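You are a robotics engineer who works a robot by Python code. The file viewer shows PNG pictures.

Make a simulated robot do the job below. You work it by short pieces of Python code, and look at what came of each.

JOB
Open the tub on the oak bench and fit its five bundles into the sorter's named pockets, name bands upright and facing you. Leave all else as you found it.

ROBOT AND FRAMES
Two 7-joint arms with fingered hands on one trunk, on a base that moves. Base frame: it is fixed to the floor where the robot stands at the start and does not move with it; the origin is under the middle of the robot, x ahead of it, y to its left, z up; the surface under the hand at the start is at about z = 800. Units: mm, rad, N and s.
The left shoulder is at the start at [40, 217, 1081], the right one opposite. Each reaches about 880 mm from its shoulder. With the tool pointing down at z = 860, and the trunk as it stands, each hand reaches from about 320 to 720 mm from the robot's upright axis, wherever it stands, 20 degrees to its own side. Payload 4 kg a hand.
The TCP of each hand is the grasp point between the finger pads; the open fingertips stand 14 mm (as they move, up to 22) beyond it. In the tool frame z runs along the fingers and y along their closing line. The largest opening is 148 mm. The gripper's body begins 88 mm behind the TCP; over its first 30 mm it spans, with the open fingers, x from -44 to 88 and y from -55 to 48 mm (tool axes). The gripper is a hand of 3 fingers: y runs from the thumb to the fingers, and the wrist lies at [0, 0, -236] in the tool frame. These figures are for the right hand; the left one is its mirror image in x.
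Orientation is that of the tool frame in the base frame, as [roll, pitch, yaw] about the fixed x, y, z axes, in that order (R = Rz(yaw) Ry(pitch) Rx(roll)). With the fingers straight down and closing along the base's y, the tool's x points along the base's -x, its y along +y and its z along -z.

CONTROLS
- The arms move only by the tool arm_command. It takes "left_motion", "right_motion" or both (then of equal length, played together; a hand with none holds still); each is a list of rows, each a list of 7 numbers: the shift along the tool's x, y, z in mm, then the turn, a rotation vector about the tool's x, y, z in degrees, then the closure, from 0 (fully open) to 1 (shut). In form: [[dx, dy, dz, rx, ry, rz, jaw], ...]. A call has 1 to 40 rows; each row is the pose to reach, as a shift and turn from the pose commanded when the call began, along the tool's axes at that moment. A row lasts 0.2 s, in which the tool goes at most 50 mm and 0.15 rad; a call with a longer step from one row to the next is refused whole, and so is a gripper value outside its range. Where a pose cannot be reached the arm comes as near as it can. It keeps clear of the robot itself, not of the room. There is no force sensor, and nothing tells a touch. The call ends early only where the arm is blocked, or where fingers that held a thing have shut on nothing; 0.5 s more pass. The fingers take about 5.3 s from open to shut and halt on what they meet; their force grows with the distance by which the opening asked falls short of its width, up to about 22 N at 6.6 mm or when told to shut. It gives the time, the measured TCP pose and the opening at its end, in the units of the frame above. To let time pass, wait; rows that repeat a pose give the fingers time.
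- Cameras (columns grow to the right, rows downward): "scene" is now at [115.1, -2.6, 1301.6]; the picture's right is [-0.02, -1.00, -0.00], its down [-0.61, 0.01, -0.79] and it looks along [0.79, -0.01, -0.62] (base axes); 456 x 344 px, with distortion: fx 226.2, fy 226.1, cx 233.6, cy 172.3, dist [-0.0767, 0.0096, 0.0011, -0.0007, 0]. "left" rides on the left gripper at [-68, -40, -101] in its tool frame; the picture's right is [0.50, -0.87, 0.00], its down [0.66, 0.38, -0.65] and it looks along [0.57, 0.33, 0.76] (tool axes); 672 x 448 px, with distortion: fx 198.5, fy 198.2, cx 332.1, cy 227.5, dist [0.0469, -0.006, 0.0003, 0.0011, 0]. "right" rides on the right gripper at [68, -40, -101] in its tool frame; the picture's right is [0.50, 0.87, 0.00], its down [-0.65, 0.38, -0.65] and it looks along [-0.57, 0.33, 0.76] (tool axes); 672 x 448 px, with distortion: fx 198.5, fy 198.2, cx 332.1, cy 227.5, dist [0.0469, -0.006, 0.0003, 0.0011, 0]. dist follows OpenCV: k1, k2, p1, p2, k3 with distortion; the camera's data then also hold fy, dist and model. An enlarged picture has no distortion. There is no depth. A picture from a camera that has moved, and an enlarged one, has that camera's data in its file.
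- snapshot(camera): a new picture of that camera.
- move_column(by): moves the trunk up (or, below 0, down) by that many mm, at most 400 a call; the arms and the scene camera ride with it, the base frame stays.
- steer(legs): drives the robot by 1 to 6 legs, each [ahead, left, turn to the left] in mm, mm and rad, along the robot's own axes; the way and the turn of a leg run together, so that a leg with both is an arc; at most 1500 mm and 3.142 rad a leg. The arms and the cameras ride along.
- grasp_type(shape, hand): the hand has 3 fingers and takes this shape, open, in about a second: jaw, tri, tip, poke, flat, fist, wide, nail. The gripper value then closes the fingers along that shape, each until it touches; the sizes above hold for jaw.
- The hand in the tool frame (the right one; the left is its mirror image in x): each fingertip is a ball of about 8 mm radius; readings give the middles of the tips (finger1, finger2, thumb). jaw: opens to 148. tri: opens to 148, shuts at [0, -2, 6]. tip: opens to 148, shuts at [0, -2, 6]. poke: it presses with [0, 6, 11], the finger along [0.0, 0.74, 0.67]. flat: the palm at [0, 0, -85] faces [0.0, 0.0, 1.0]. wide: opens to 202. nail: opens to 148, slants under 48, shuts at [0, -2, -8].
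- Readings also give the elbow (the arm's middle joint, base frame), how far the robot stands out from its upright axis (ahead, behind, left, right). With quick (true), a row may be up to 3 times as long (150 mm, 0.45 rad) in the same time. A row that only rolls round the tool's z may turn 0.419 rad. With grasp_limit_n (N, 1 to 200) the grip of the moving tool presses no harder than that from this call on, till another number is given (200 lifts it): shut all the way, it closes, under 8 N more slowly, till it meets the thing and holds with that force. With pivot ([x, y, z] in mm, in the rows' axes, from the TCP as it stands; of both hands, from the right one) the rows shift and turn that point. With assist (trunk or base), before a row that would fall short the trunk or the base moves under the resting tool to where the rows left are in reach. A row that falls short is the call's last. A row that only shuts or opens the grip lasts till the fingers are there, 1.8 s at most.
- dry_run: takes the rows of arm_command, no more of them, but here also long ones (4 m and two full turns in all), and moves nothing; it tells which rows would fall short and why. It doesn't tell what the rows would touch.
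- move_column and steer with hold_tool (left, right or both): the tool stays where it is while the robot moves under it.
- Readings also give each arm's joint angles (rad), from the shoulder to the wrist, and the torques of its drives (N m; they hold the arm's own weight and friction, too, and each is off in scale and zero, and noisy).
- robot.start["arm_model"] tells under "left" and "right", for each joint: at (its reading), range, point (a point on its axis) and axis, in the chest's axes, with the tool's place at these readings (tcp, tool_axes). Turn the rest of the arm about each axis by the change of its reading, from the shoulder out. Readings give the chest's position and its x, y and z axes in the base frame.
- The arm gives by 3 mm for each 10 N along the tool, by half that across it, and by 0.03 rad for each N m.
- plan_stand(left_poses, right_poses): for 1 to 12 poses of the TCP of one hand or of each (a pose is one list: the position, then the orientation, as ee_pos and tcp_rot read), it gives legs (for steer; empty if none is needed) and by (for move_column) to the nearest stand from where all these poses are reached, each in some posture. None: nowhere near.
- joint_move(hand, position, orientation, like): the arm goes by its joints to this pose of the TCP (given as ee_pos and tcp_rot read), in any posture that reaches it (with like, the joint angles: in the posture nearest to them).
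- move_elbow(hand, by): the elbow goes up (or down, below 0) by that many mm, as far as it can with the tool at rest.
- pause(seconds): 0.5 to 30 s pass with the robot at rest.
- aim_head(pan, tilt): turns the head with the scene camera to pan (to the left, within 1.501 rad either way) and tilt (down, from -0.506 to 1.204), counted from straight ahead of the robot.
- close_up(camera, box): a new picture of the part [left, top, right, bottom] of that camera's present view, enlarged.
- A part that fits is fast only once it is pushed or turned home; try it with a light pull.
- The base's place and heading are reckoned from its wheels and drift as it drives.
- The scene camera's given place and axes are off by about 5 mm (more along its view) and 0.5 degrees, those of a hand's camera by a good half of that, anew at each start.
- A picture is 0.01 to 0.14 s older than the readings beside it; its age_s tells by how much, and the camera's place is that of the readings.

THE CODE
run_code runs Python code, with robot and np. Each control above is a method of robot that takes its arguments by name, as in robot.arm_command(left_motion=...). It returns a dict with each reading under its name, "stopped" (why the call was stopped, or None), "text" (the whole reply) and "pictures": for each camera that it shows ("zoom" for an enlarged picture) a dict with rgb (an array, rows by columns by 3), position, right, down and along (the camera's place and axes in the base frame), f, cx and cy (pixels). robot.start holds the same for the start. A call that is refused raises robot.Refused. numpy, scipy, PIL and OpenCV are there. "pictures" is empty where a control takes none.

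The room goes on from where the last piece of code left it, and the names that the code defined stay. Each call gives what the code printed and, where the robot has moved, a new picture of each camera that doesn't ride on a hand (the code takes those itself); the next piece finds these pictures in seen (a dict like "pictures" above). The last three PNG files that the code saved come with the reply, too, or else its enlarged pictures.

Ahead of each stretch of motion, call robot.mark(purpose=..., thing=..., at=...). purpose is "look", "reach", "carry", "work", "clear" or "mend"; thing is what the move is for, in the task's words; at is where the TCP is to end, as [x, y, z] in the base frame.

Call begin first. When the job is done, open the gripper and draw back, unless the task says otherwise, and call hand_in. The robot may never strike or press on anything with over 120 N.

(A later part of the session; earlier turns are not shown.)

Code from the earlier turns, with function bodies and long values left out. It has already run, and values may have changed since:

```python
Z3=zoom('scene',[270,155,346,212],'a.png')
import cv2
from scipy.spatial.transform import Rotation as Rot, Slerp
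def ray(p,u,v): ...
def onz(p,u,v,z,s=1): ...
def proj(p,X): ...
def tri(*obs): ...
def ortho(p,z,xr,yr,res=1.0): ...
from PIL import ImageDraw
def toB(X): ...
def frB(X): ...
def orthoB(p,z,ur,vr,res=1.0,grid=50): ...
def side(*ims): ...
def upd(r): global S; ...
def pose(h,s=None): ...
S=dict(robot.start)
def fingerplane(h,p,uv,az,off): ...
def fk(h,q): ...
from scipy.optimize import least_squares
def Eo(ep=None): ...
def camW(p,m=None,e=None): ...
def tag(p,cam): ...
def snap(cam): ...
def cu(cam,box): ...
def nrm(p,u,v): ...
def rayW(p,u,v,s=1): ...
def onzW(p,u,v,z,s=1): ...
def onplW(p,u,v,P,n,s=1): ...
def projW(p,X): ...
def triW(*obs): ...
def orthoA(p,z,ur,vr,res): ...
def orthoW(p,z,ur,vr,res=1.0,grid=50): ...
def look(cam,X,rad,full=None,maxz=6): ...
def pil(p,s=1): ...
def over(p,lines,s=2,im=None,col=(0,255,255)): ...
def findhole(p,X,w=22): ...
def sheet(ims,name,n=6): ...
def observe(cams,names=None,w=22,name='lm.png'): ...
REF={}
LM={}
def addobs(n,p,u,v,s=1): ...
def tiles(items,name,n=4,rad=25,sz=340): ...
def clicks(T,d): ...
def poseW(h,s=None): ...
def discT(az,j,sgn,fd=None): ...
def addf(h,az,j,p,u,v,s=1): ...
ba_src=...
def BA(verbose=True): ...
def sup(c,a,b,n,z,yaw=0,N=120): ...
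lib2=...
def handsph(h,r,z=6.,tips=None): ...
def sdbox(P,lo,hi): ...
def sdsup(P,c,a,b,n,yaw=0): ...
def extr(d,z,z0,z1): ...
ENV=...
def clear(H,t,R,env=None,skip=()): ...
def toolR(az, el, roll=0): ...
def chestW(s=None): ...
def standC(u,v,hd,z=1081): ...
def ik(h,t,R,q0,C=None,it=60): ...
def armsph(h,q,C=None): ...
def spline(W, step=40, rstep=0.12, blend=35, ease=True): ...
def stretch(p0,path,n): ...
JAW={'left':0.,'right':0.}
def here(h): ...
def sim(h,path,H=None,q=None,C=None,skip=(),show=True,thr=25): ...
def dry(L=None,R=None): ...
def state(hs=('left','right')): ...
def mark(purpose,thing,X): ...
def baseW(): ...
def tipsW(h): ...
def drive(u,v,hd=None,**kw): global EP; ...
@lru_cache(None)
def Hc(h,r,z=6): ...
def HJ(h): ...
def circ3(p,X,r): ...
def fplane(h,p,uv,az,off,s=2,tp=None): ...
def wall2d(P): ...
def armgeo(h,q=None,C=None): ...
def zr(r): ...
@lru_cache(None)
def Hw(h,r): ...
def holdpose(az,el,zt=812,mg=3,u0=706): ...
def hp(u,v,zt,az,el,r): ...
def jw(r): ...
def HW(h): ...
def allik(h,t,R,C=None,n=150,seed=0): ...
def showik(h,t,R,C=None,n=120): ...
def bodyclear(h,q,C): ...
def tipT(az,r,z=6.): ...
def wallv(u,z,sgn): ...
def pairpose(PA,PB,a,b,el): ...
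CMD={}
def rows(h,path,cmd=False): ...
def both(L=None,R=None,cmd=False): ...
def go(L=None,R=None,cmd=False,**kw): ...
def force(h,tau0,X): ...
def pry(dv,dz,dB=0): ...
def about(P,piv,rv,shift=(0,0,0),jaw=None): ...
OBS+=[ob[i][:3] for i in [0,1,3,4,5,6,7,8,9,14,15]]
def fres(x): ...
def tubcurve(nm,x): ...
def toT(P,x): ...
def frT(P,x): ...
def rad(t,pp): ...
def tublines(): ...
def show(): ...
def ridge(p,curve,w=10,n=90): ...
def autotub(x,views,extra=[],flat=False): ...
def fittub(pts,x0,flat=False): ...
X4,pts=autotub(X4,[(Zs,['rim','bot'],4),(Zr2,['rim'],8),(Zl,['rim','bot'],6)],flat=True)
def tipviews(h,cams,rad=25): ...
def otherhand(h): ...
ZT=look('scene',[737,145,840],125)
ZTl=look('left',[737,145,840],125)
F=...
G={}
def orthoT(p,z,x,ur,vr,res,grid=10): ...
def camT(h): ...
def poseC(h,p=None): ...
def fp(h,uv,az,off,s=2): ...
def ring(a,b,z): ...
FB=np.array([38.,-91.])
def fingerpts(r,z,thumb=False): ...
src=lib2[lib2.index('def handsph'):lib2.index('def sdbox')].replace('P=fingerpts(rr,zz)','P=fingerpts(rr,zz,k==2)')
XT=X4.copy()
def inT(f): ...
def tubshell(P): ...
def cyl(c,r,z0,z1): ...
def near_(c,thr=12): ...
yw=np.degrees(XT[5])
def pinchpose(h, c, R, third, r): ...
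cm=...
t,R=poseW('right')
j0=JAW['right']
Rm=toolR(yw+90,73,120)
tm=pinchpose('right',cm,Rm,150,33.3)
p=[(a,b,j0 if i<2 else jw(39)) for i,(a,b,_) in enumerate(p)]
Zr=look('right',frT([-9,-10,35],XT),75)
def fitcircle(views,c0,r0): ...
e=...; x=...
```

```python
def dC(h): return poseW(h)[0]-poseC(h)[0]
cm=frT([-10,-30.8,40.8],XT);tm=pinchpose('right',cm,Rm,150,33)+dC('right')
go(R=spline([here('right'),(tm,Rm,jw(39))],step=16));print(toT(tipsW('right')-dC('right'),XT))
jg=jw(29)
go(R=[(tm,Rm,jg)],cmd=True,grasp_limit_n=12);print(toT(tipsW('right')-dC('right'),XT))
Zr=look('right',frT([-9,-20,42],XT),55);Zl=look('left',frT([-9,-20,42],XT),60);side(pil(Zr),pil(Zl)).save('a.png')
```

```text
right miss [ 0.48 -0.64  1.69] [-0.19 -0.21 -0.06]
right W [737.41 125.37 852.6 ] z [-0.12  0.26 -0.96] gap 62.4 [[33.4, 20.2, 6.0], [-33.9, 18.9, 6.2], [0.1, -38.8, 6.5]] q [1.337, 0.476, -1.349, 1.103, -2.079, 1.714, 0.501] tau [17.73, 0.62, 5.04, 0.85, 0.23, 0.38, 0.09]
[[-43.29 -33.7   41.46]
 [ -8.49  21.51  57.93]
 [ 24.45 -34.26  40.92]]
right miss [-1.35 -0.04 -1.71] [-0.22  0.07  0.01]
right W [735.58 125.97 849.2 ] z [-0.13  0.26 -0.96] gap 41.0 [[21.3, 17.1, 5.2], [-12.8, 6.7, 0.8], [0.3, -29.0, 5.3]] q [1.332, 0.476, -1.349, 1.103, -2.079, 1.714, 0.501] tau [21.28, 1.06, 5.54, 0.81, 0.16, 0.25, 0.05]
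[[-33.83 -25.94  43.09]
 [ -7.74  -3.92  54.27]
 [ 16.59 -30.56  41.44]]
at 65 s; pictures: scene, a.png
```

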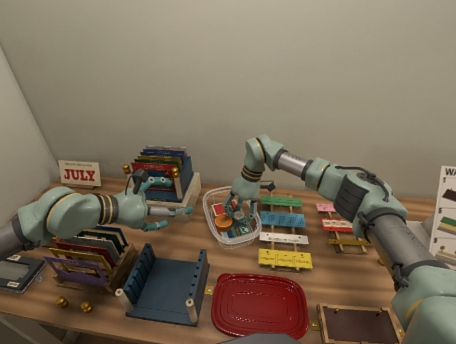

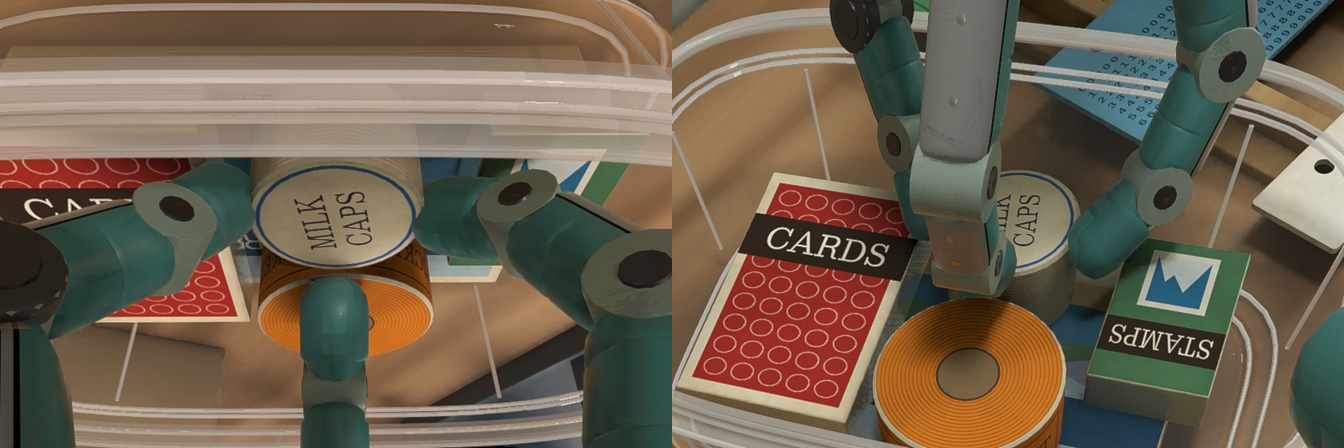

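```python
ims=[]
Zs=look('scene',frT([-9,-20,42],XT),60)
for Z in (Zr,Zl,Zs):
    im=orthoT(Z,44.4,XT,(-55,35),(-65,25),.2,10);d=ImageDraw.Draw(im)
    for a in toT(tipsW('right')-dC('right'),XT): x,y=(25-a[1])*5,(35-a[0])*5;d.ellipse([x-40,y-40,x+40,y+40],outline=(255,255,255))
    ims.append(im)
side(*ims).save('a.png')
tp=tipsW('right')-dC('right');side(over(Zr,[circ3(Zr,x,8) for x in tp],1),over(Zl,[circ3(Zl,x,8) for x in tp],1)).save('b.png')
```

```text
at 65 s; pictures: a.png, b.png
```

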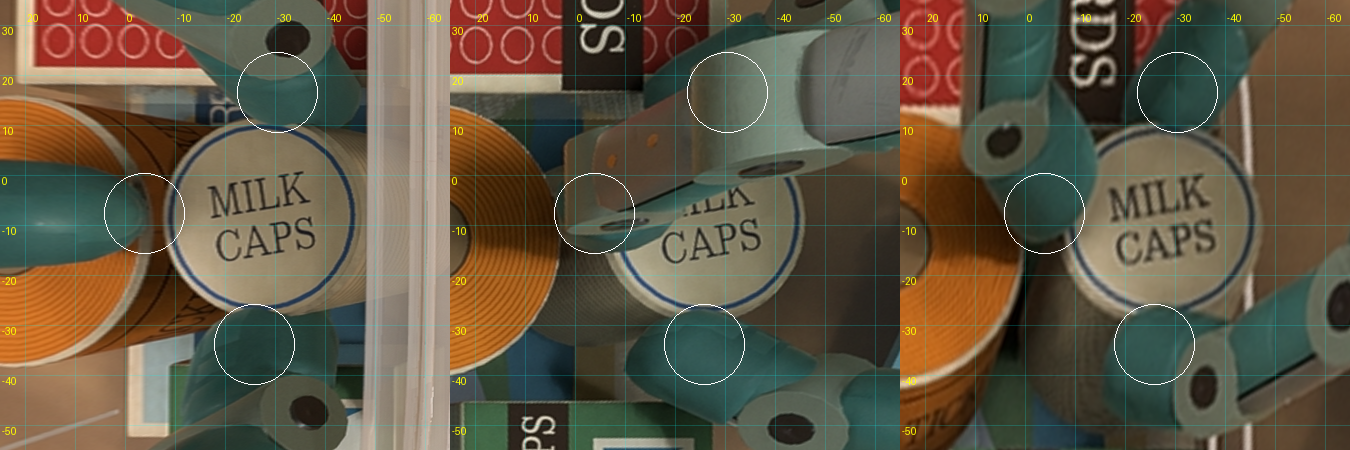

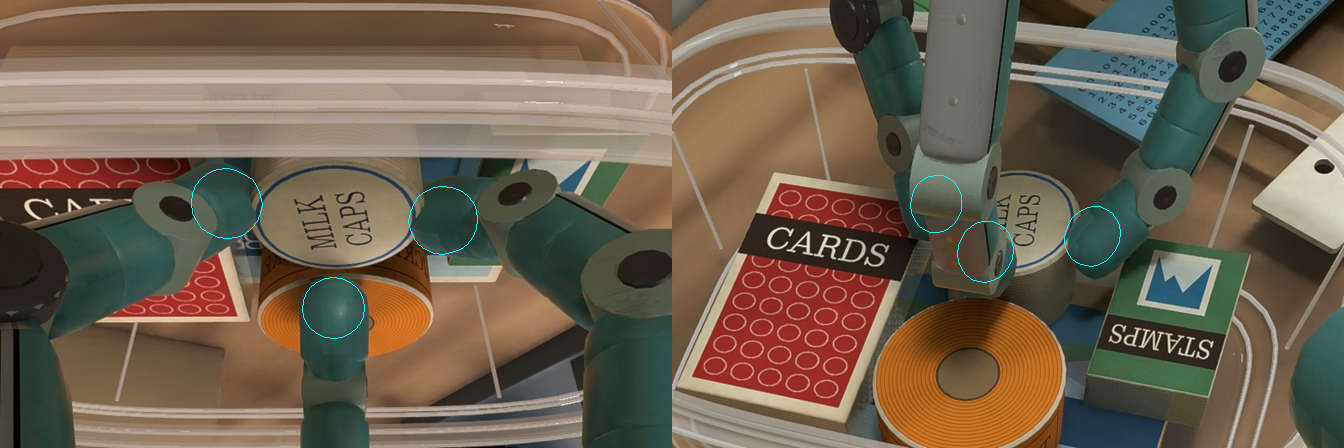

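```python
c=CMD['right'];mark('carry','milk caps',[480,-827,860])
go(R=[(c[0]+[0,0,z],c[1],jg) for z in (4,11,22)],cmd=True)
def handview(h,rad=55,others=('left','scene'),off=(0,0,15),name='a.png'):
    t,R=poseC(h);X=t+R@np.array(off);Zs=[look(h,X,rad)]+[look(o,X,rad*1.2) for o in others];Zs=[z for z in Zs if z is not None]
    sheet([pil(z,1 if z['cam']!='scene' else 1.3) for z in Zs],name,2);return Zs
ZZ=handview('right')
```

```text
right miss [ 0.37 -0.36 -1.41] [-0.28  0.08  0.12]
right W [737.3  125.65 871.5 ] z [-0.13  0.26 -0.96] gap 44.0 [[24.0, 14.4, 5.8], [-18.5, 9.4, 3.0], [-0.5, -31.1, 5.8]] q [1.372, 0.48, -1.354, 1.11, -2.068, 1.751, 0.497] tau [23.29, 1.75, 5.94, 0.46, 0.18, 0.26, -0.03]
at 66 s; pictures: scene, a.png
```

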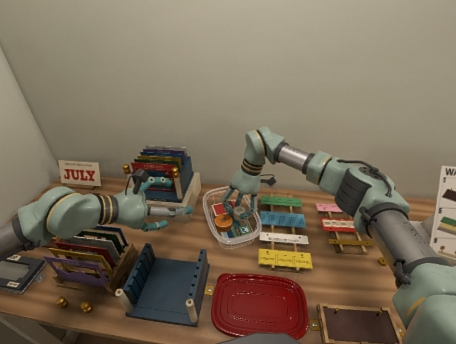

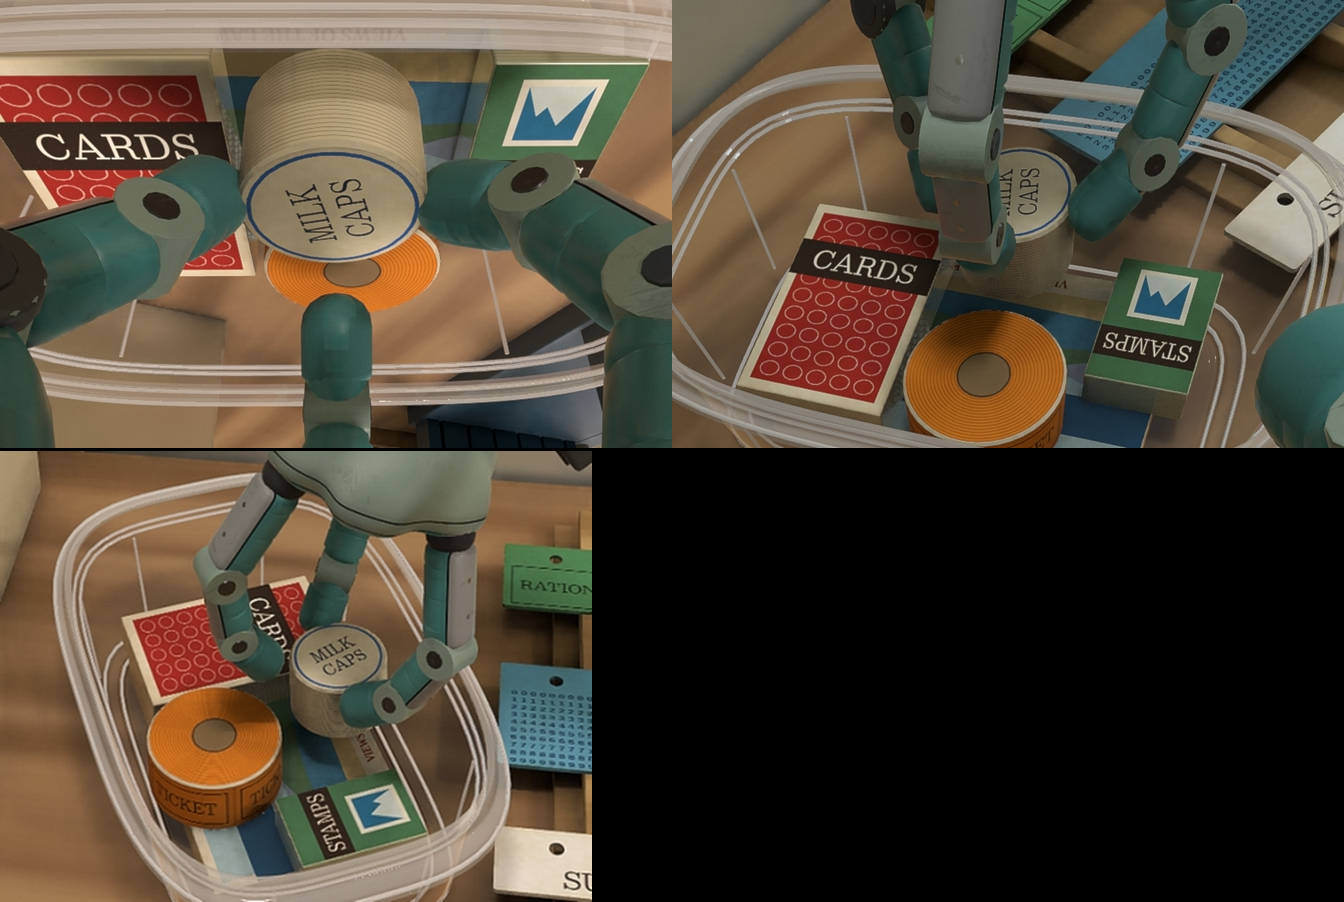

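```python
ENV.pop('milk');jg=jw(26)
PK=dict(post=np.array([562,-765.5,836.]),cards=np.array([562,-901,836.]),tick=np.array([479.5,-730,836.]),milk=np.array([479.5,-827,836.]),stamps=np.array([479.5,-910.5,836.]))
t,R=poseW('right');R2=toolR(82,73,120);dv=-205
tpl=pinchpose('right',PK['milk']+[0,0,26],R2,150,30)
p=spline([(t,R,jg),(t+[-3,0,55],R,jg),(np.array([600,-250,935.]),toolR(98,73,120),jg),(tpl+[0,-dv,40],R2,jg)],step=44)
q=sim('right',p,Hc('right',30),thr=60);dry(R=p);print(armgeo('right',q)[0][[1,3,5]])
c0,A0=chestW();oth=ENV.pop('other')
for d in (0,-70,-140,-205):
    C=(c0+[0,d,0],A0);tl,Rl=poseW('left');print(near_(clear(armsph('left',S['left_joint angles'],C),np.zeros(3),np.eye(3)),80),near_(clear(Hc('left',62),tl+[0,d,0],Rl),60),near_(clear(armsph('right',q,C),np.zeros(3),np.eye(3)),80))
```

```text
right 20 rows; err 0.1 q [ 1.12  1.88 -1.57  0.92 -1.48  1.77 -0.59] margin [1.51 0.62 0.99 0.63 0.79 1.02 2.33] maxdq 0.20 {'flange': (42.7, 'f02', 0), 'tub': (36.0, 'f02', 0), 'cards': (48.2, 'f22', 0), 'stamps': (49.7, 'f02', 0), 'tick': (49.0, 'f02', 0), 'easel': (11.0, 'f20', 13)}
dry: every row is in reach
right fingertips at the last pose, as now bent (base frame): [[208.0, -736.0, 899.0], [246.0, -720.0, 912.0], [253.0, -762.0, 898.0]]
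[[ 218.8  -129.15 1159.74]
 [ 273.46 -489.64 1195.88]
 [ 471.73 -677.64 1137.47]]
{} {'theater': (44.6, 'f11')} {}
{} {'theater': (56.9, 'f12')} {}
{} {'theater': (42.0, 'f12'), 'flange': (57.2, 'f12'), 'tub': (51.3, 'f12')} {}
{} {'flange': (56.8, 'f12'), 'tub': (52.7, 'f12')} {}
at 66 s; pictures: scene
```

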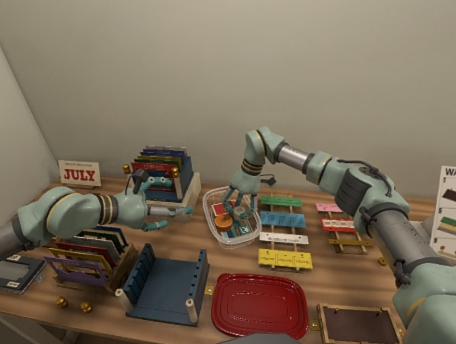

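```python
dv=-215
p=spline([(t,R,jg),(t+[-3,0,55],R,jg),(np.array([530,-250,935.]),toolR(96,73,120),jg),(tpl+[3,-dv,40],R2,jg)],step=44)
sim('right',p,Hc('right',30),thr=60)
mark('carry','milk caps',tpl)
go(R=p,grasp_limit_n=10)
drive(105,baseW()[0][1]+dv)
r=upd(robot.aim_head(pan=-0.85,tilt=0.75));state(['right'])
pil(snap('scene'),3).save('a.png');pil(snap('right'),2).save('b.png')
ob=observe(['scene','left'],w=15)
```

```text
right 20 rows; err 0.1 q [ 1.07  1.9  -1.55  0.98 -1.43  1.72 -0.53] margin [1.52 0.56 1.02 0.38 0.79 1.02 2.19] maxdq 0.22 {'flange': (42.7, 'f02', 0), 'tub': (36.1, 'f02', 0), 'cards': (48.3, 'f22', 0), 'stamps': (49.8, 'f02', 0), 'tick': (49.0, 'f02', 0), 'easel': (46.5, 'f21', 14)}
right miss [-2.46  0.06 -2.22] [ 0.04 -0.04  0.31]
right W [ 481.79 -599.47  909.9 ] z [ 0.04  0.29 -0.96] gap 42.5 [[24.9, 14.8, 5.3], [-13.4, 6.7, 0.0], [0.0, -29.9, 5.5]] q [1.059, 1.916, -1.557, 1.019, -1.412, 1.693, -0.52] tau [-1.46, 10.47, 5.39, -3.21, 0.06, 0.4, -0.05]
stopped None base [ 102.32 -154.38] 20.38663569377298 t 73.8
right W [ 477.83 -812.15  909.7 ] z [ 0.04  0.29 -0.96] gap 41.8 [[23.8, 15.3, 5.3], [-13.4, 6.7, 0.0], [0.4, -29.9, 5.3]] q [1.059, 1.916, -1.557, 1.016, -1.41, 1.695, -0.515] tau [-1.04, 10.93, 4.78, -2.95, 0.19, 0.35, -0.05]
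at 75 s; pictures: scene, a.png, b.png, lm.png
```

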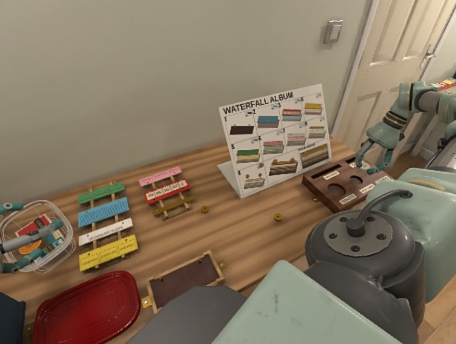

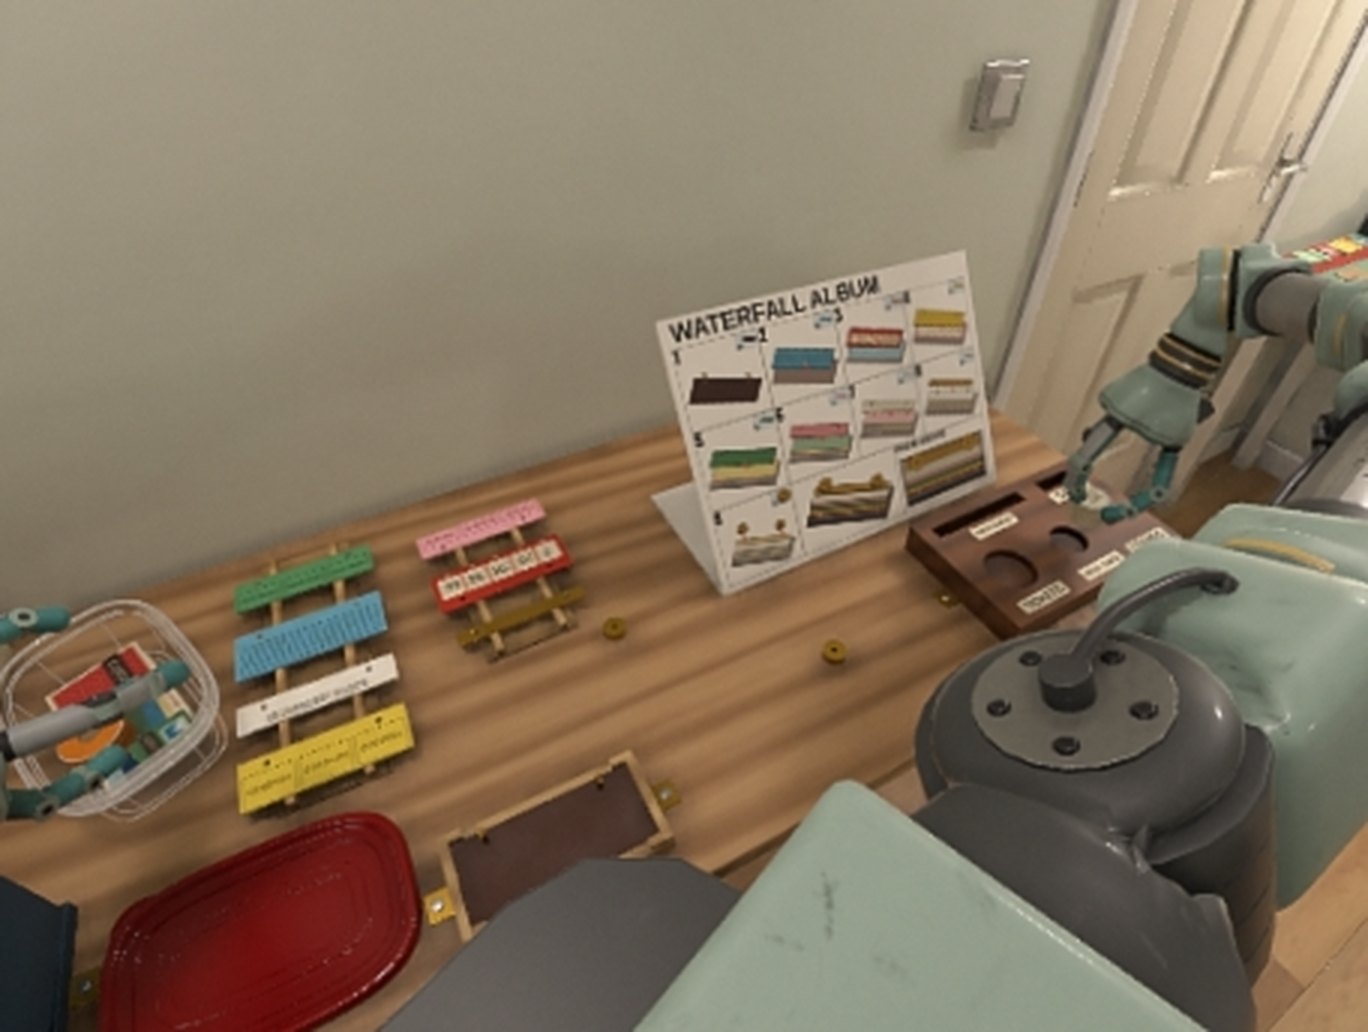

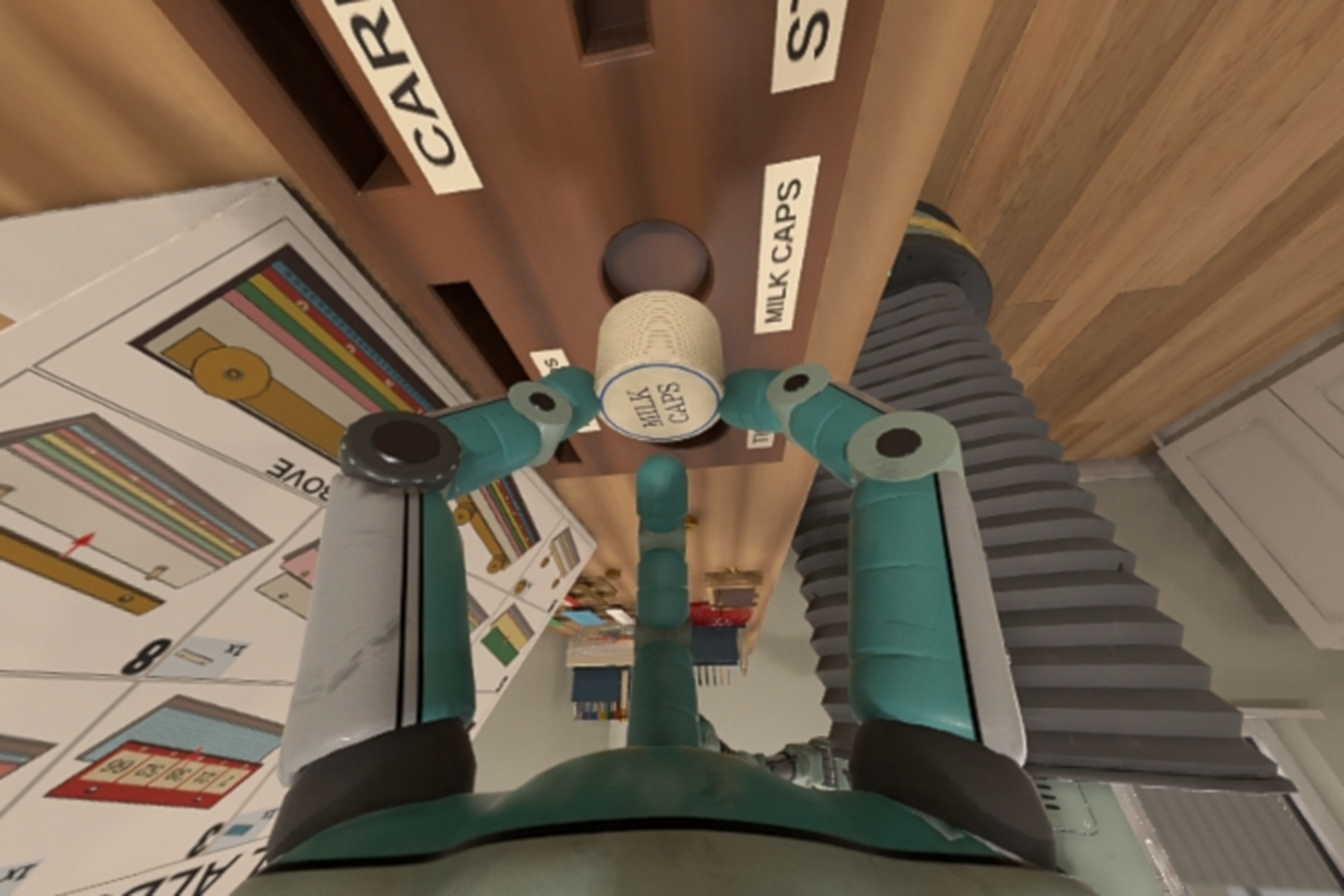

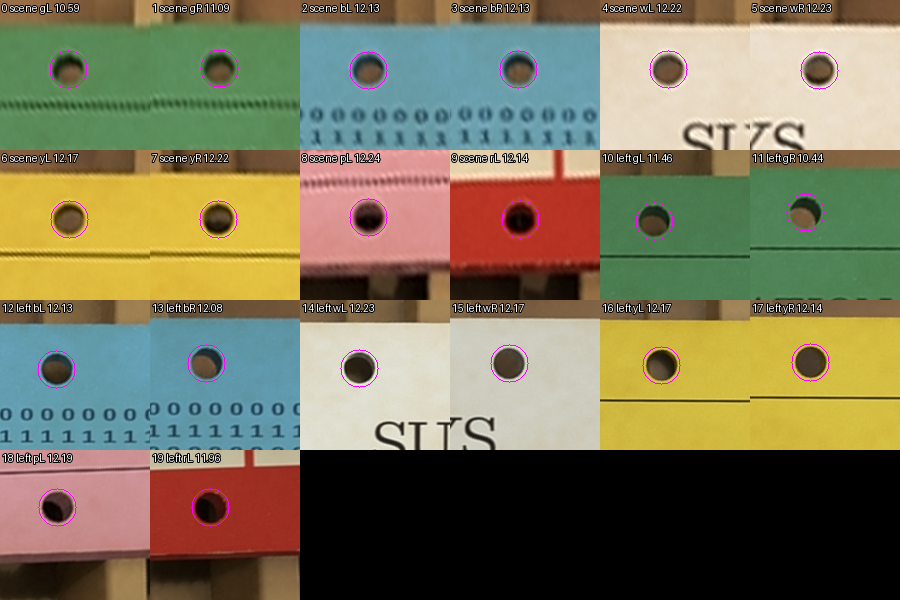

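```python
OBS+=[o[:3] for o in ob];BA(1)
Z3=tag(Z3,'scene');Z3['ep']=0
def gray(a): return cv2.cvtColor(a,cv2.COLOR_RGB2GRAY)
for n,(u,v) in dict(tiL=(431,-706),tiR=(431,-754),miL=(431,-803),miR=(431,-852),stL=(431,-886),stR=(431,-935),poL=(538,-741),poR=(538,-790),caL=(538,-877),caR=(538,-926)).items():
    LM[n]=np.array([u,v,836.]);REF[n]=gray(orthoA(Z3,836,(u-11,u+11),(v-12,v+12),.2));addobs(n,Z3,*projW(Z3,LM[n])[0])
def findpatch(p,X,n,w):
    a=orthoA(p,X[2],(X[0]-11-w,X[0]+11+w),(X[1]-12-w,X[1]+12+w),.2);m=cv2.matchTemplate(gray(a),REF[n],cv2.TM_CCOEFF_NORMED);i,j=np.unravel_index(m.argmax(),m.shape)
    cv2.rectangle(a,(int(j),int(i)),(int(j)+REF[n].shape[1],int(i)+REF[n].shape[0]),(255,0,255),1)
    return np.array([X[0]+w-i*.2,X[1]+w-j*.2,X[2]]),float(m.max()),cv2.resize(a,(200,200))
LAB=list(REF)
ob=observe(['scene','right'],LAB,w=12)
```

```text
rms 0.51 worst [(56, 'sT', 'right', 1.2), (72, 'tabroot', 'right', 1.0), (94, 'rL', 'scene', 1.0), (28, 'sT', 'right', 1.0)] epoch 2 [-0.52  0.29 -0.06]
scene [ 0.88 -0.69 -5.64  0.57 -0.38 -0.08] sd [0.88 1.07 0.53 0.09 0.09 0.03]
left [-1.72  3.39  6.83  0.15 -0.04  0.15] sd [0.62 0.54 0.57 0.13 0.17 0.13]
right [ 0.01 -3.6  -0.3   0.02  0.11  0.3 ] sd [0.55 0.55 0.59 0.1  0.12 0.12]
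FD [ 66.93 -48.55   8.3   78.52 -16.88   7.94] [0.08 0.34 0.07 0.46 0.31 0.87 0.17 0.54 0.55 0.11 0.11 0.2  0.4  0.1 ]
at 75 s; pictures: lm.png
```

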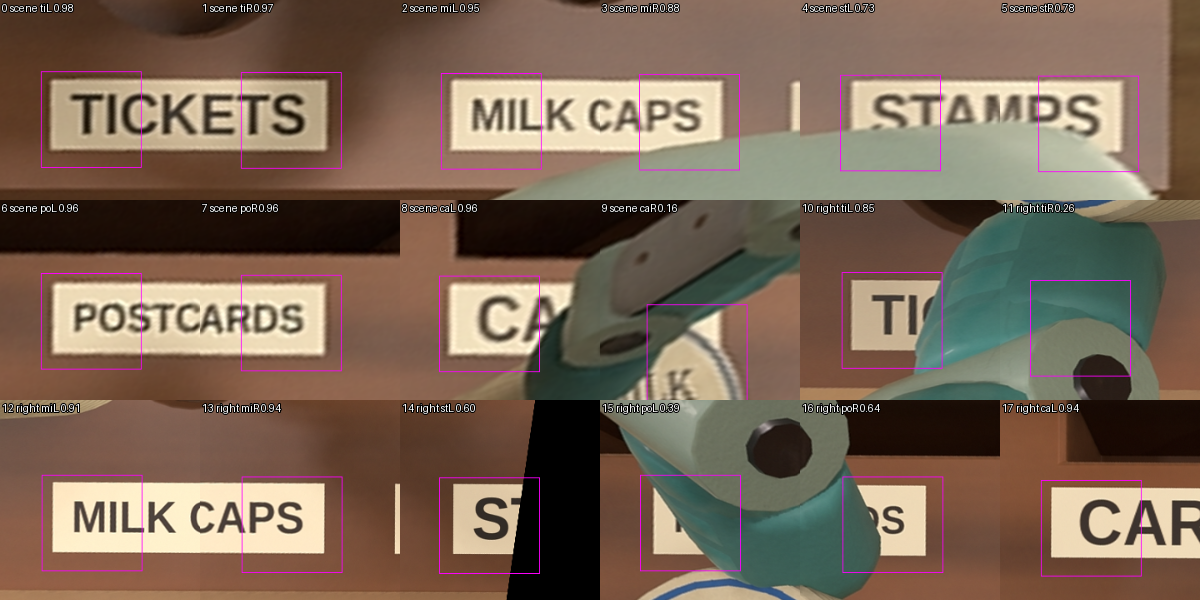

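```python
OBS+=[ob[i][:3] for i in [0,1,2,3,4,5,6,7,8,10,12,13,14,16,17]]
exec(ba_src.replace("hi=[names.index(n) for n in HOLES if n in names]","hi=[names.index(n) for n in HOLES if n in names];li=[names.index(n) for n in LAB if n in names]").replace("(P[hi,2]-P[hi,2].mean())/0.4,","(P[hi,2]-P[hi,2].mean())/0.4,(P[li,2]-P[li,2].mean())/0.1,"))
BA(1);zs=LM['miL'][2]-.2;print({n:LM[n] for n in LAB})
ZS=look('scene',[500,-810,836],150);ZR_=look('right',[480,-835,836],60);PRf=snap('right')
side(orthoW(ZS,zs,(400,600),(-970,-660),.25,10)).save('a.png')
side(orthoW(ZR_,zs,(440,520),(-870,-790),.15,10),orthoW(PRf,zs,(440,600),(-930,-770),.3,10)).save('b.png')
ZZ=handview('right',30,('scene',),name='c.png')
```

```text
rms 0.48 worst [(72, 'tabroot', 'right', 1.1), (43, 'gL', 'right', 1.1), (56, 'sT', 'right', 1.1), (28, 'sT', 'right', 1.0)] epoch 2 [-0.55 -3.61  0.24]
scene [ 0.32 -1.11 -5.66  0.52 -0.31 -0.08] sd [0.72 0.94 0.5  0.08 0.07 0.03]
left [-2.04  3.38  6.87  0.17  0.05  0.26] sd [0.6  0.53 0.56 0.13 0.16 0.12]
right [-0.11 -3.55 -0.5   0.06  0.12  0.31] sd [0.52 0.53 0.55 0.09 0.11 0.11]
FD [ 66.94 -48.68   8.43  78.53 -16.98   8.03] [0.2  0.31 0.1  0.45 0.33 0.81 0.16 0.5  0.5  0.14 0.1  0.2  0.4  0.11]
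{'tiL': array([ 430.15, -705.79,  836.01]), 'tiR': array([ 430.12, -753.72,  836.01]), 'miL': array([ 430.08, -802.79,  836.01]), 'miR': array([ 429.97, -851.77,  836.01]), 'stL': array([ 429.92, -885.26,  836.01]), 'stR': array([ 430.07, -934.45,  836.01]), 'poL': array([ 536.88, -740.31,  836.01]), 'poR': array([ 536.68, -789.4 ,  836.01]), 'caL': array([ 536.42, -876.02,  836.01]), 'caR': array([ 537.07, -925.77,  836.01])}
at 75 s; pictures: a.png, b.png, c.png
```

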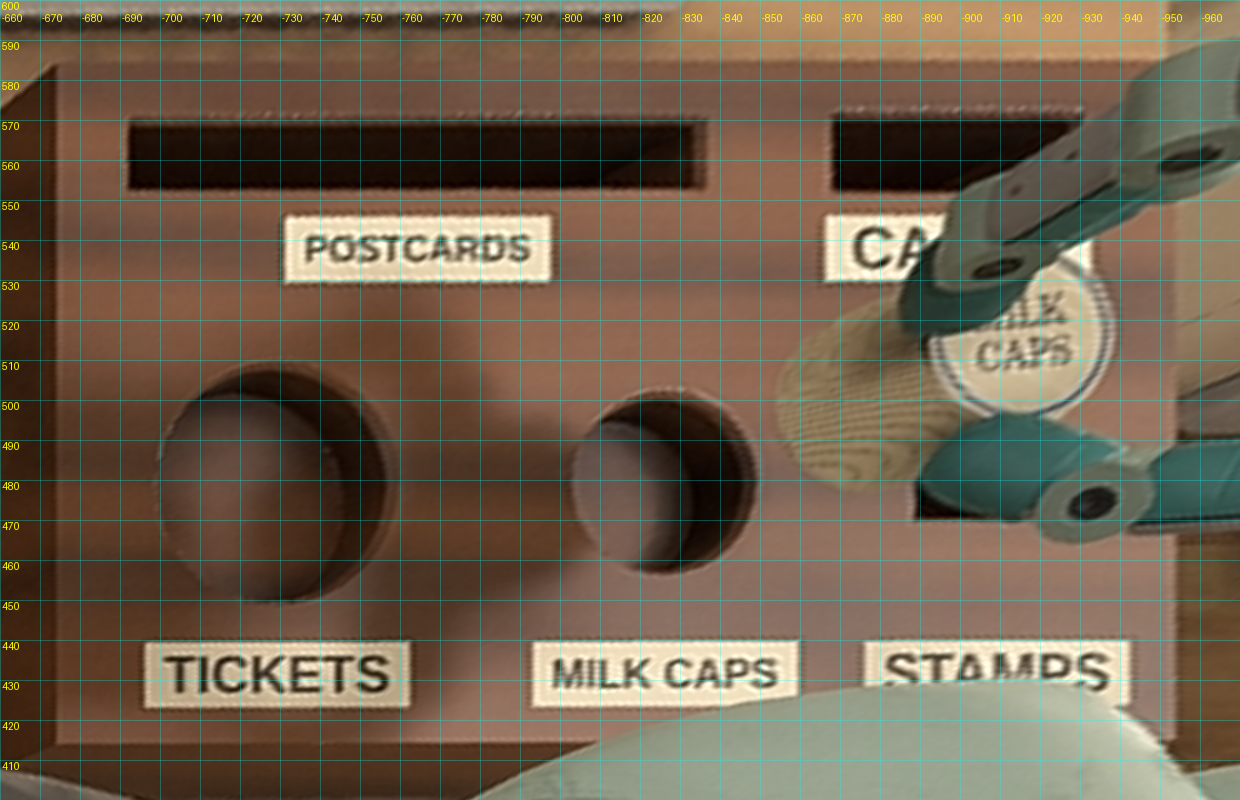

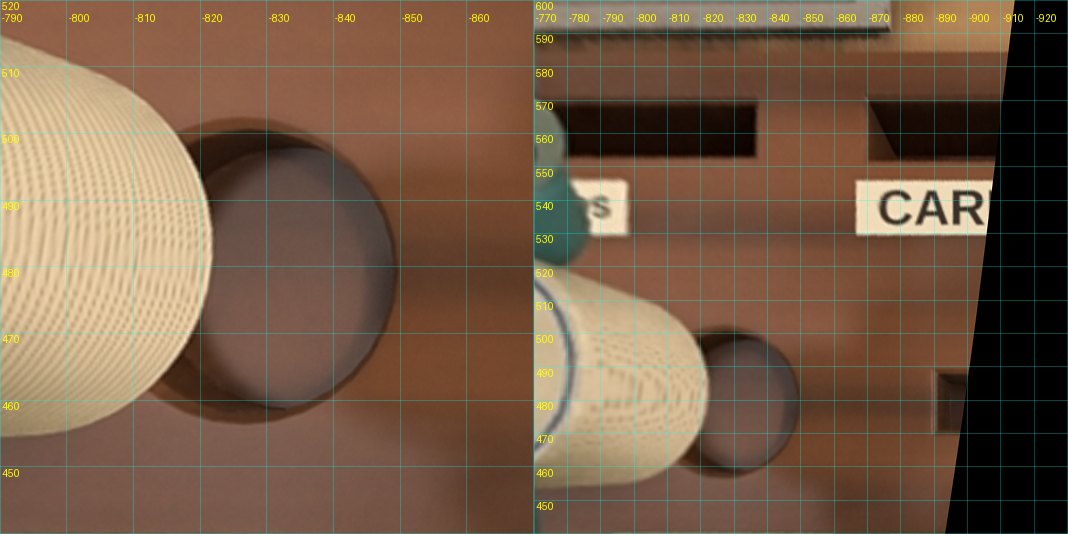

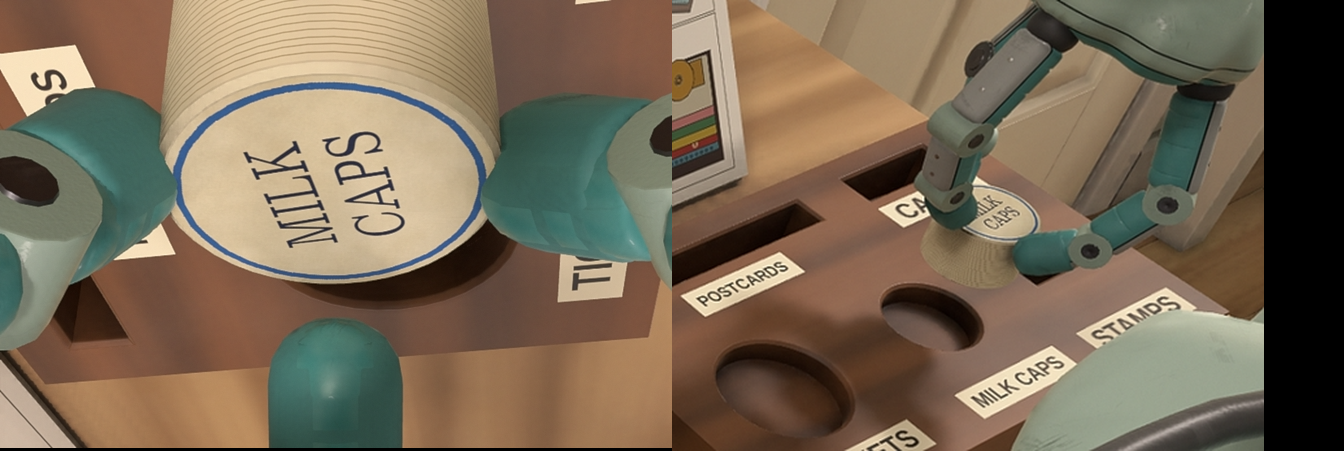

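```python
def opix(p,z,ur,vr,res,P): return [tuple(projW(p,[ur[1]-y*res,vr[1]-x*res,z])[0]) for x,y in P]
def fitcyl(obs,x0,H,Rr):
    # obs: (picture, scale, points, level 0 top / 1 bottom, radius index)
    def f(x):
        n=np.r_[x[3:5],1];n/=np.linalg.norm(n);out=[]
        for p,s,P,lv,k in obs:
            c=x[:3]-n*x[5]*lv;out+=[np.linalg.norm(onplW(p,u,v,c,n,s)-c)-x[6+k] for u,v in P]
        return out+[(x[5]-H)*.5]+[(x[6+k]-r_)*.3 for k,r_ in enumerate(Rr)]
    s=least_squares(f,[*x0,0,0,H,*Rr]);x=s.x;n=np.r_[x[3:5],1];n/=np.linalg.norm(n);print('top',x[:3],'n',n,'H,R',x[5:],'bottom',x[:3]-n*x[5],np.std(s.fun).round(2));return x[:3],n,x[5]
top,n,Hh=fitcyl([(ZZ[0],1,[(178,188),(483,180),(335,86),(330,276),(220,120),(440,118),(215,243),(445,240)],0,0),(ZZ[1],1.3,[(368,222),(328,187),(333,241),(303,236)],0,0),
 (ZR_,1,opix(ZR_,zs,(440,520),(-870,-790),.15,[(212,245),(190,150),(140,90),(195,320),(150,385)]),1,1),(ZS,1,opix(ZS,zs,(400,600),(-970,-660),.25,[(776,385),(800,455),(860,490),(905,480)]),1,1)],[478,-827,902],29,[18.5,20.3])
def ringW(c,n,r):
    a=np.cross(n,[1,0,0]);a/=np.linalg.norm(a);b=np.cross(n,a);return np.array([c+r*(a*np.cos(t)+b*np.sin(t)) for t in np.linspace(0,2*np.pi,49)])
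L=[ringW(top,n,20.3),ringW(top-n*Hh,n,20.3)];side(over(ZR_,L,1),over(ZZ[1],L,1.3)).save('a.png')
```

```text
top [ 477.73 -827.55  901.4 ] n [-0.02  0.07  1.  ] H,R [27.61 18.59 20.15] bottom [ 478.3  -829.6   873.87] 0.52
at 75 s; pictures: a.png
```

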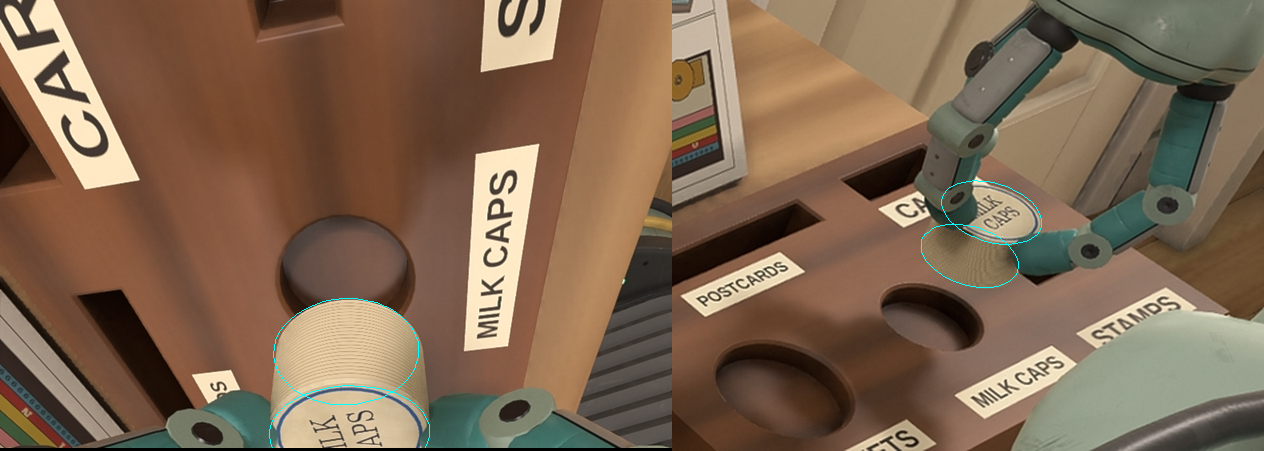

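```python
PK=dict(post=np.array([561.7,-764.5,zs]),cards=np.array([562,-899.5,zs]),tick=np.array([479.6,-729.2,zs]),milk=np.array([479.5,-826.5,zs]),stamps=np.array([479.5,-909.3,zs]))
bot=top-n*Hh;rv=np.degrees(np.cross(n,[0,0,1]))+[0,0,-3]
tc,Rc_=poseC('right');botT=Rc_.T@(bot-tc);nT=Rc_.T@n
tgt=about(here('right'),bot,rv,PK['milk']+[0,0,5]-bot)
p=spline([here('right'),tgt],step=14);dry(R=p);go(R=p)
tc,Rc_=poseC('right');bot=tc+Rc_@botT;n=Rc_@nT;print(bot-PK['milk'],n)
def cylview(R_,key,Rp,rad=45):
    L=[ringW(bot+n*Hh,n,R_),ringW(bot,n,R_)];Za=look('right',bot+[0,0,8],rad);Zb=look('scene',bot+[0,0,8],rad)
    side(*[over(Z,[ringW(PK[key],np.array([0,0,1.]),Rp)],s,over(Z,L,s),(255,255,0)) for Z,s in ((Za,1),(Zb,1.5))]).save('a.png');return Za,Zb
Za,Zb=cylview(20.3,'milk',23)
```

```text
dry: every row is in reach
right fingertips at the last pose, as now bent (base frame): [[138.0, -924.0, 868.0], [173.0, -916.0, 882.0], [181.0, -951.0, 865.0]]
right miss [-0.29 -1.16  0.1 ] [-0.41 -0.22 -0.08]
right W [ 481.2  -815.82  877.7 ] z [ 0.04  0.35 -0.93] gap 41.8 [[23.8, 15.3, 5.3], [-13.4, 6.7, 0.0], [0.4, -29.9, 5.3]] q [1.103, 1.826, -1.717, 0.862, -1.283, 1.712, -0.59] tau [-0.1, 9.74, 4.2, -3.36, 0.32, 0.4, -0.05]
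[ 0.4  -1.18  4.93] [-0.    0.01  1.  ]
at 77 s; pictures: scene, a.png
```

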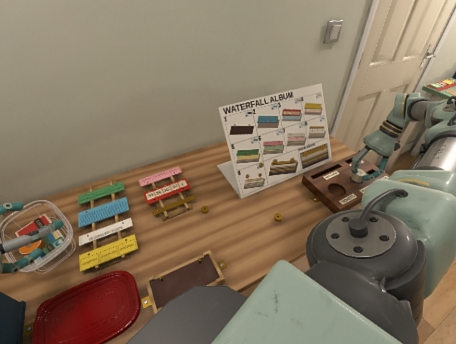

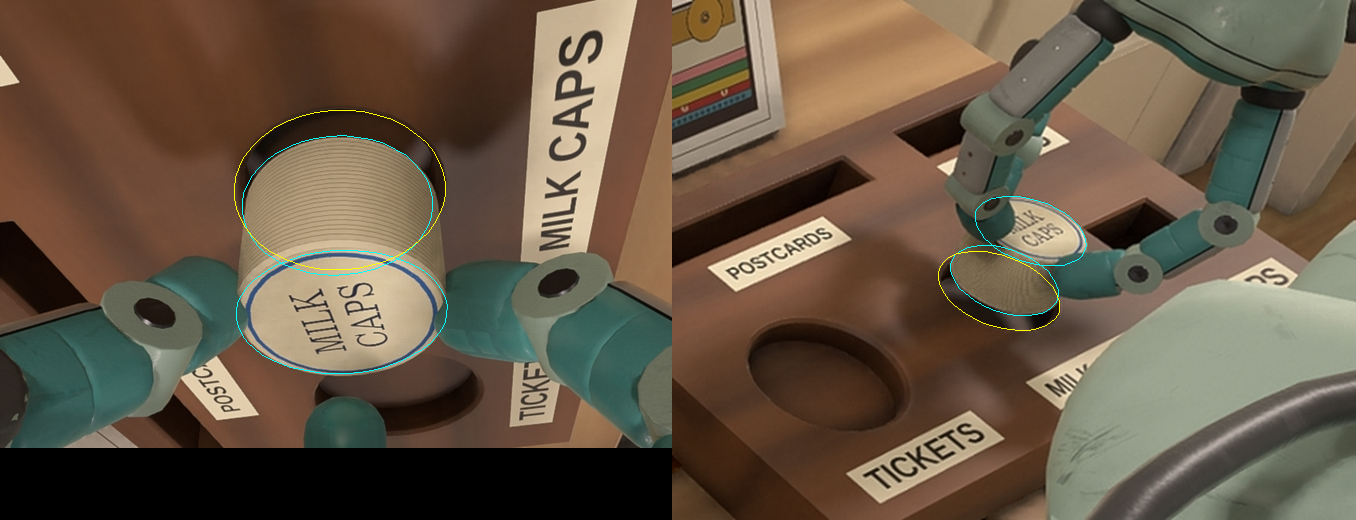

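```python
def shift(P,d,jaw=None): return (P[0]+np.array(d,float),P[1],P[2] if jaw is None else jaw)
tau0=np.array(S['right_joint torques']);c=CMD['right']
mark('work','milk caps',c[0]-[0,0,19])
go(R=[shift(c,[-.3,.8,-z]) for z in (3,7,12,17,21)],cmd=True)
tc,Rc_=poseC('right');bot=tc+Rc_@botT;n=Rc_@nT;print(bot-PK['milk'],n,force('right',tau0,bot))
Za,Zb=cylview(20.3,'milk',23)
```

```text
right miss [-0.83 -0.88  2.8 ] [-0.45 -0.34  0.06]
right W [ 480.37 -814.75  859.4 ] z [ 0.04  0.35 -0.93] gap 41.6 [[23.8, 15.3, 5.3], [-13.4, 6.7, 0.0], [-0.3, -28.9, 4.7]] q [1.131, 1.803, -1.812, 0.846, -1.206, 1.655, -0.599] tau [-0.13, 8.34, 2.4, -2.46, -0.19, 0.01, 0.09]
[ -0.09   2.11 -11.71] [-0.    0.01  1.  ] [-0.55  0.17 -7.48]
at 78 s; pictures: scene, a.png
```

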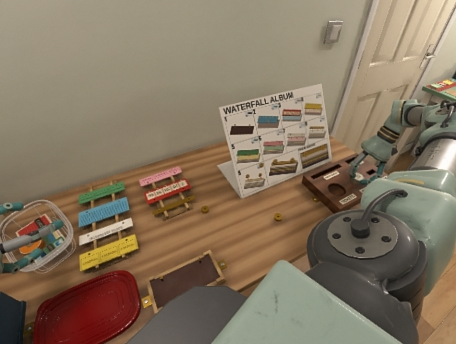

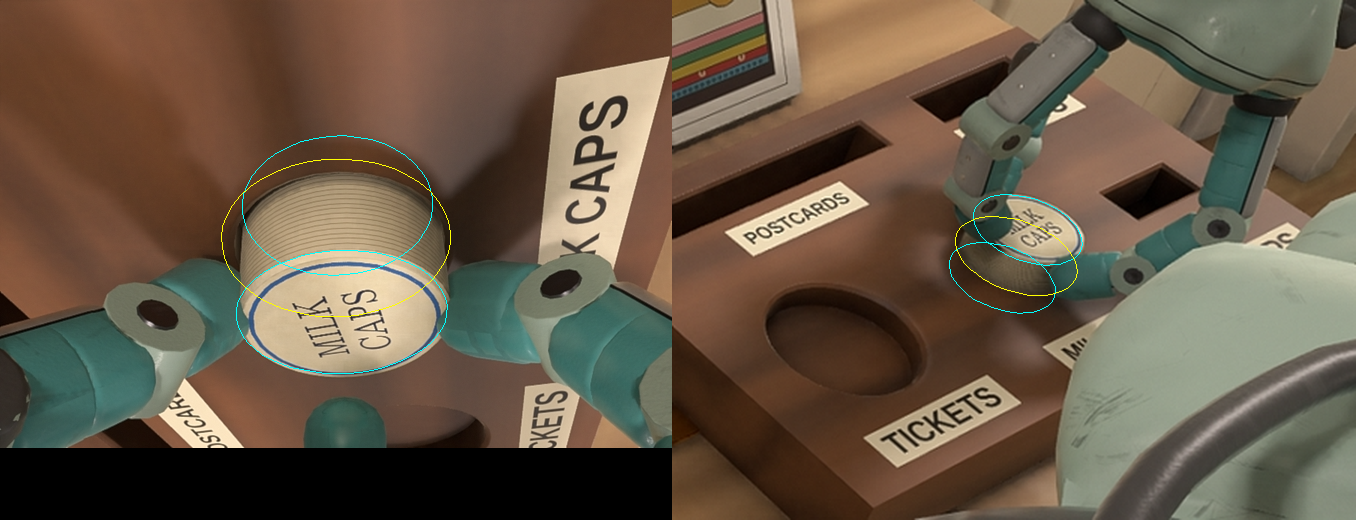

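```python
def reloc(cam,names=None,thr=.85,w=6):
    ob=observe([cam],names or LAB,w=w,name='/tmp/lm.png');ob=[o for o in ob if o[3]>(thr if o[0] in REF else 10.3)]
    A=np.eye(3)/1.5**2;b=np.zeros(3)
    for n,q,xy,_ in ob:
        o,R=camW(q);d=R@np.r_[xy,1];d/=np.linalg.norm(d);M=(np.eye(3)-np.outer(d,d))/(.25+.0005*np.linalg.norm(LM[n]-o))**2;A+=M;b+=M@(LM[n]-o)
    x=np.linalg.solve(A,b);print('reloc',cam,[o[0] for o in ob],x);return x
def fix(p,x):
    p['position']=np.array(p['position'])+Eo(p['ep'])[0].T@x;return p
xr=reloc('right');xs=reloc('scene')
Za=fix(look('right',PK['milk']+[0,0,12],32),xr);Zb=fix(look('scene',PK['milk']+[0,0,12],30),xs)
up=np.array([0,0,1.])
side(*[over(Z,[ringW(PK['milk'],up,23)],s,over(Z,[ringW(PK['milk']+[0,0,14.5],up,18.6)],s),(255,255,0)) for Z,s in ((Za,1),(Zb,1.5))]).save('a.png')
side(*[over(Z,[ringW(PK['milk']-[0,0,d],up,21) for d in (12,14,16)],s) for Z,s in ((ZR_,1),(ZZ[1],1.5))]).save('b.png')
```

```text
reloc right ['tiL', 'tiR', 'miR', 'stL', 'poL', 'caL'] [ 0.18 -1.69 -1.03]
reloc scene ['tiL', 'tiR', 'poL', 'poR'] [0.01 0.08 0.06]
at 78 s; pictures: lm.png, a.png, b.png
```

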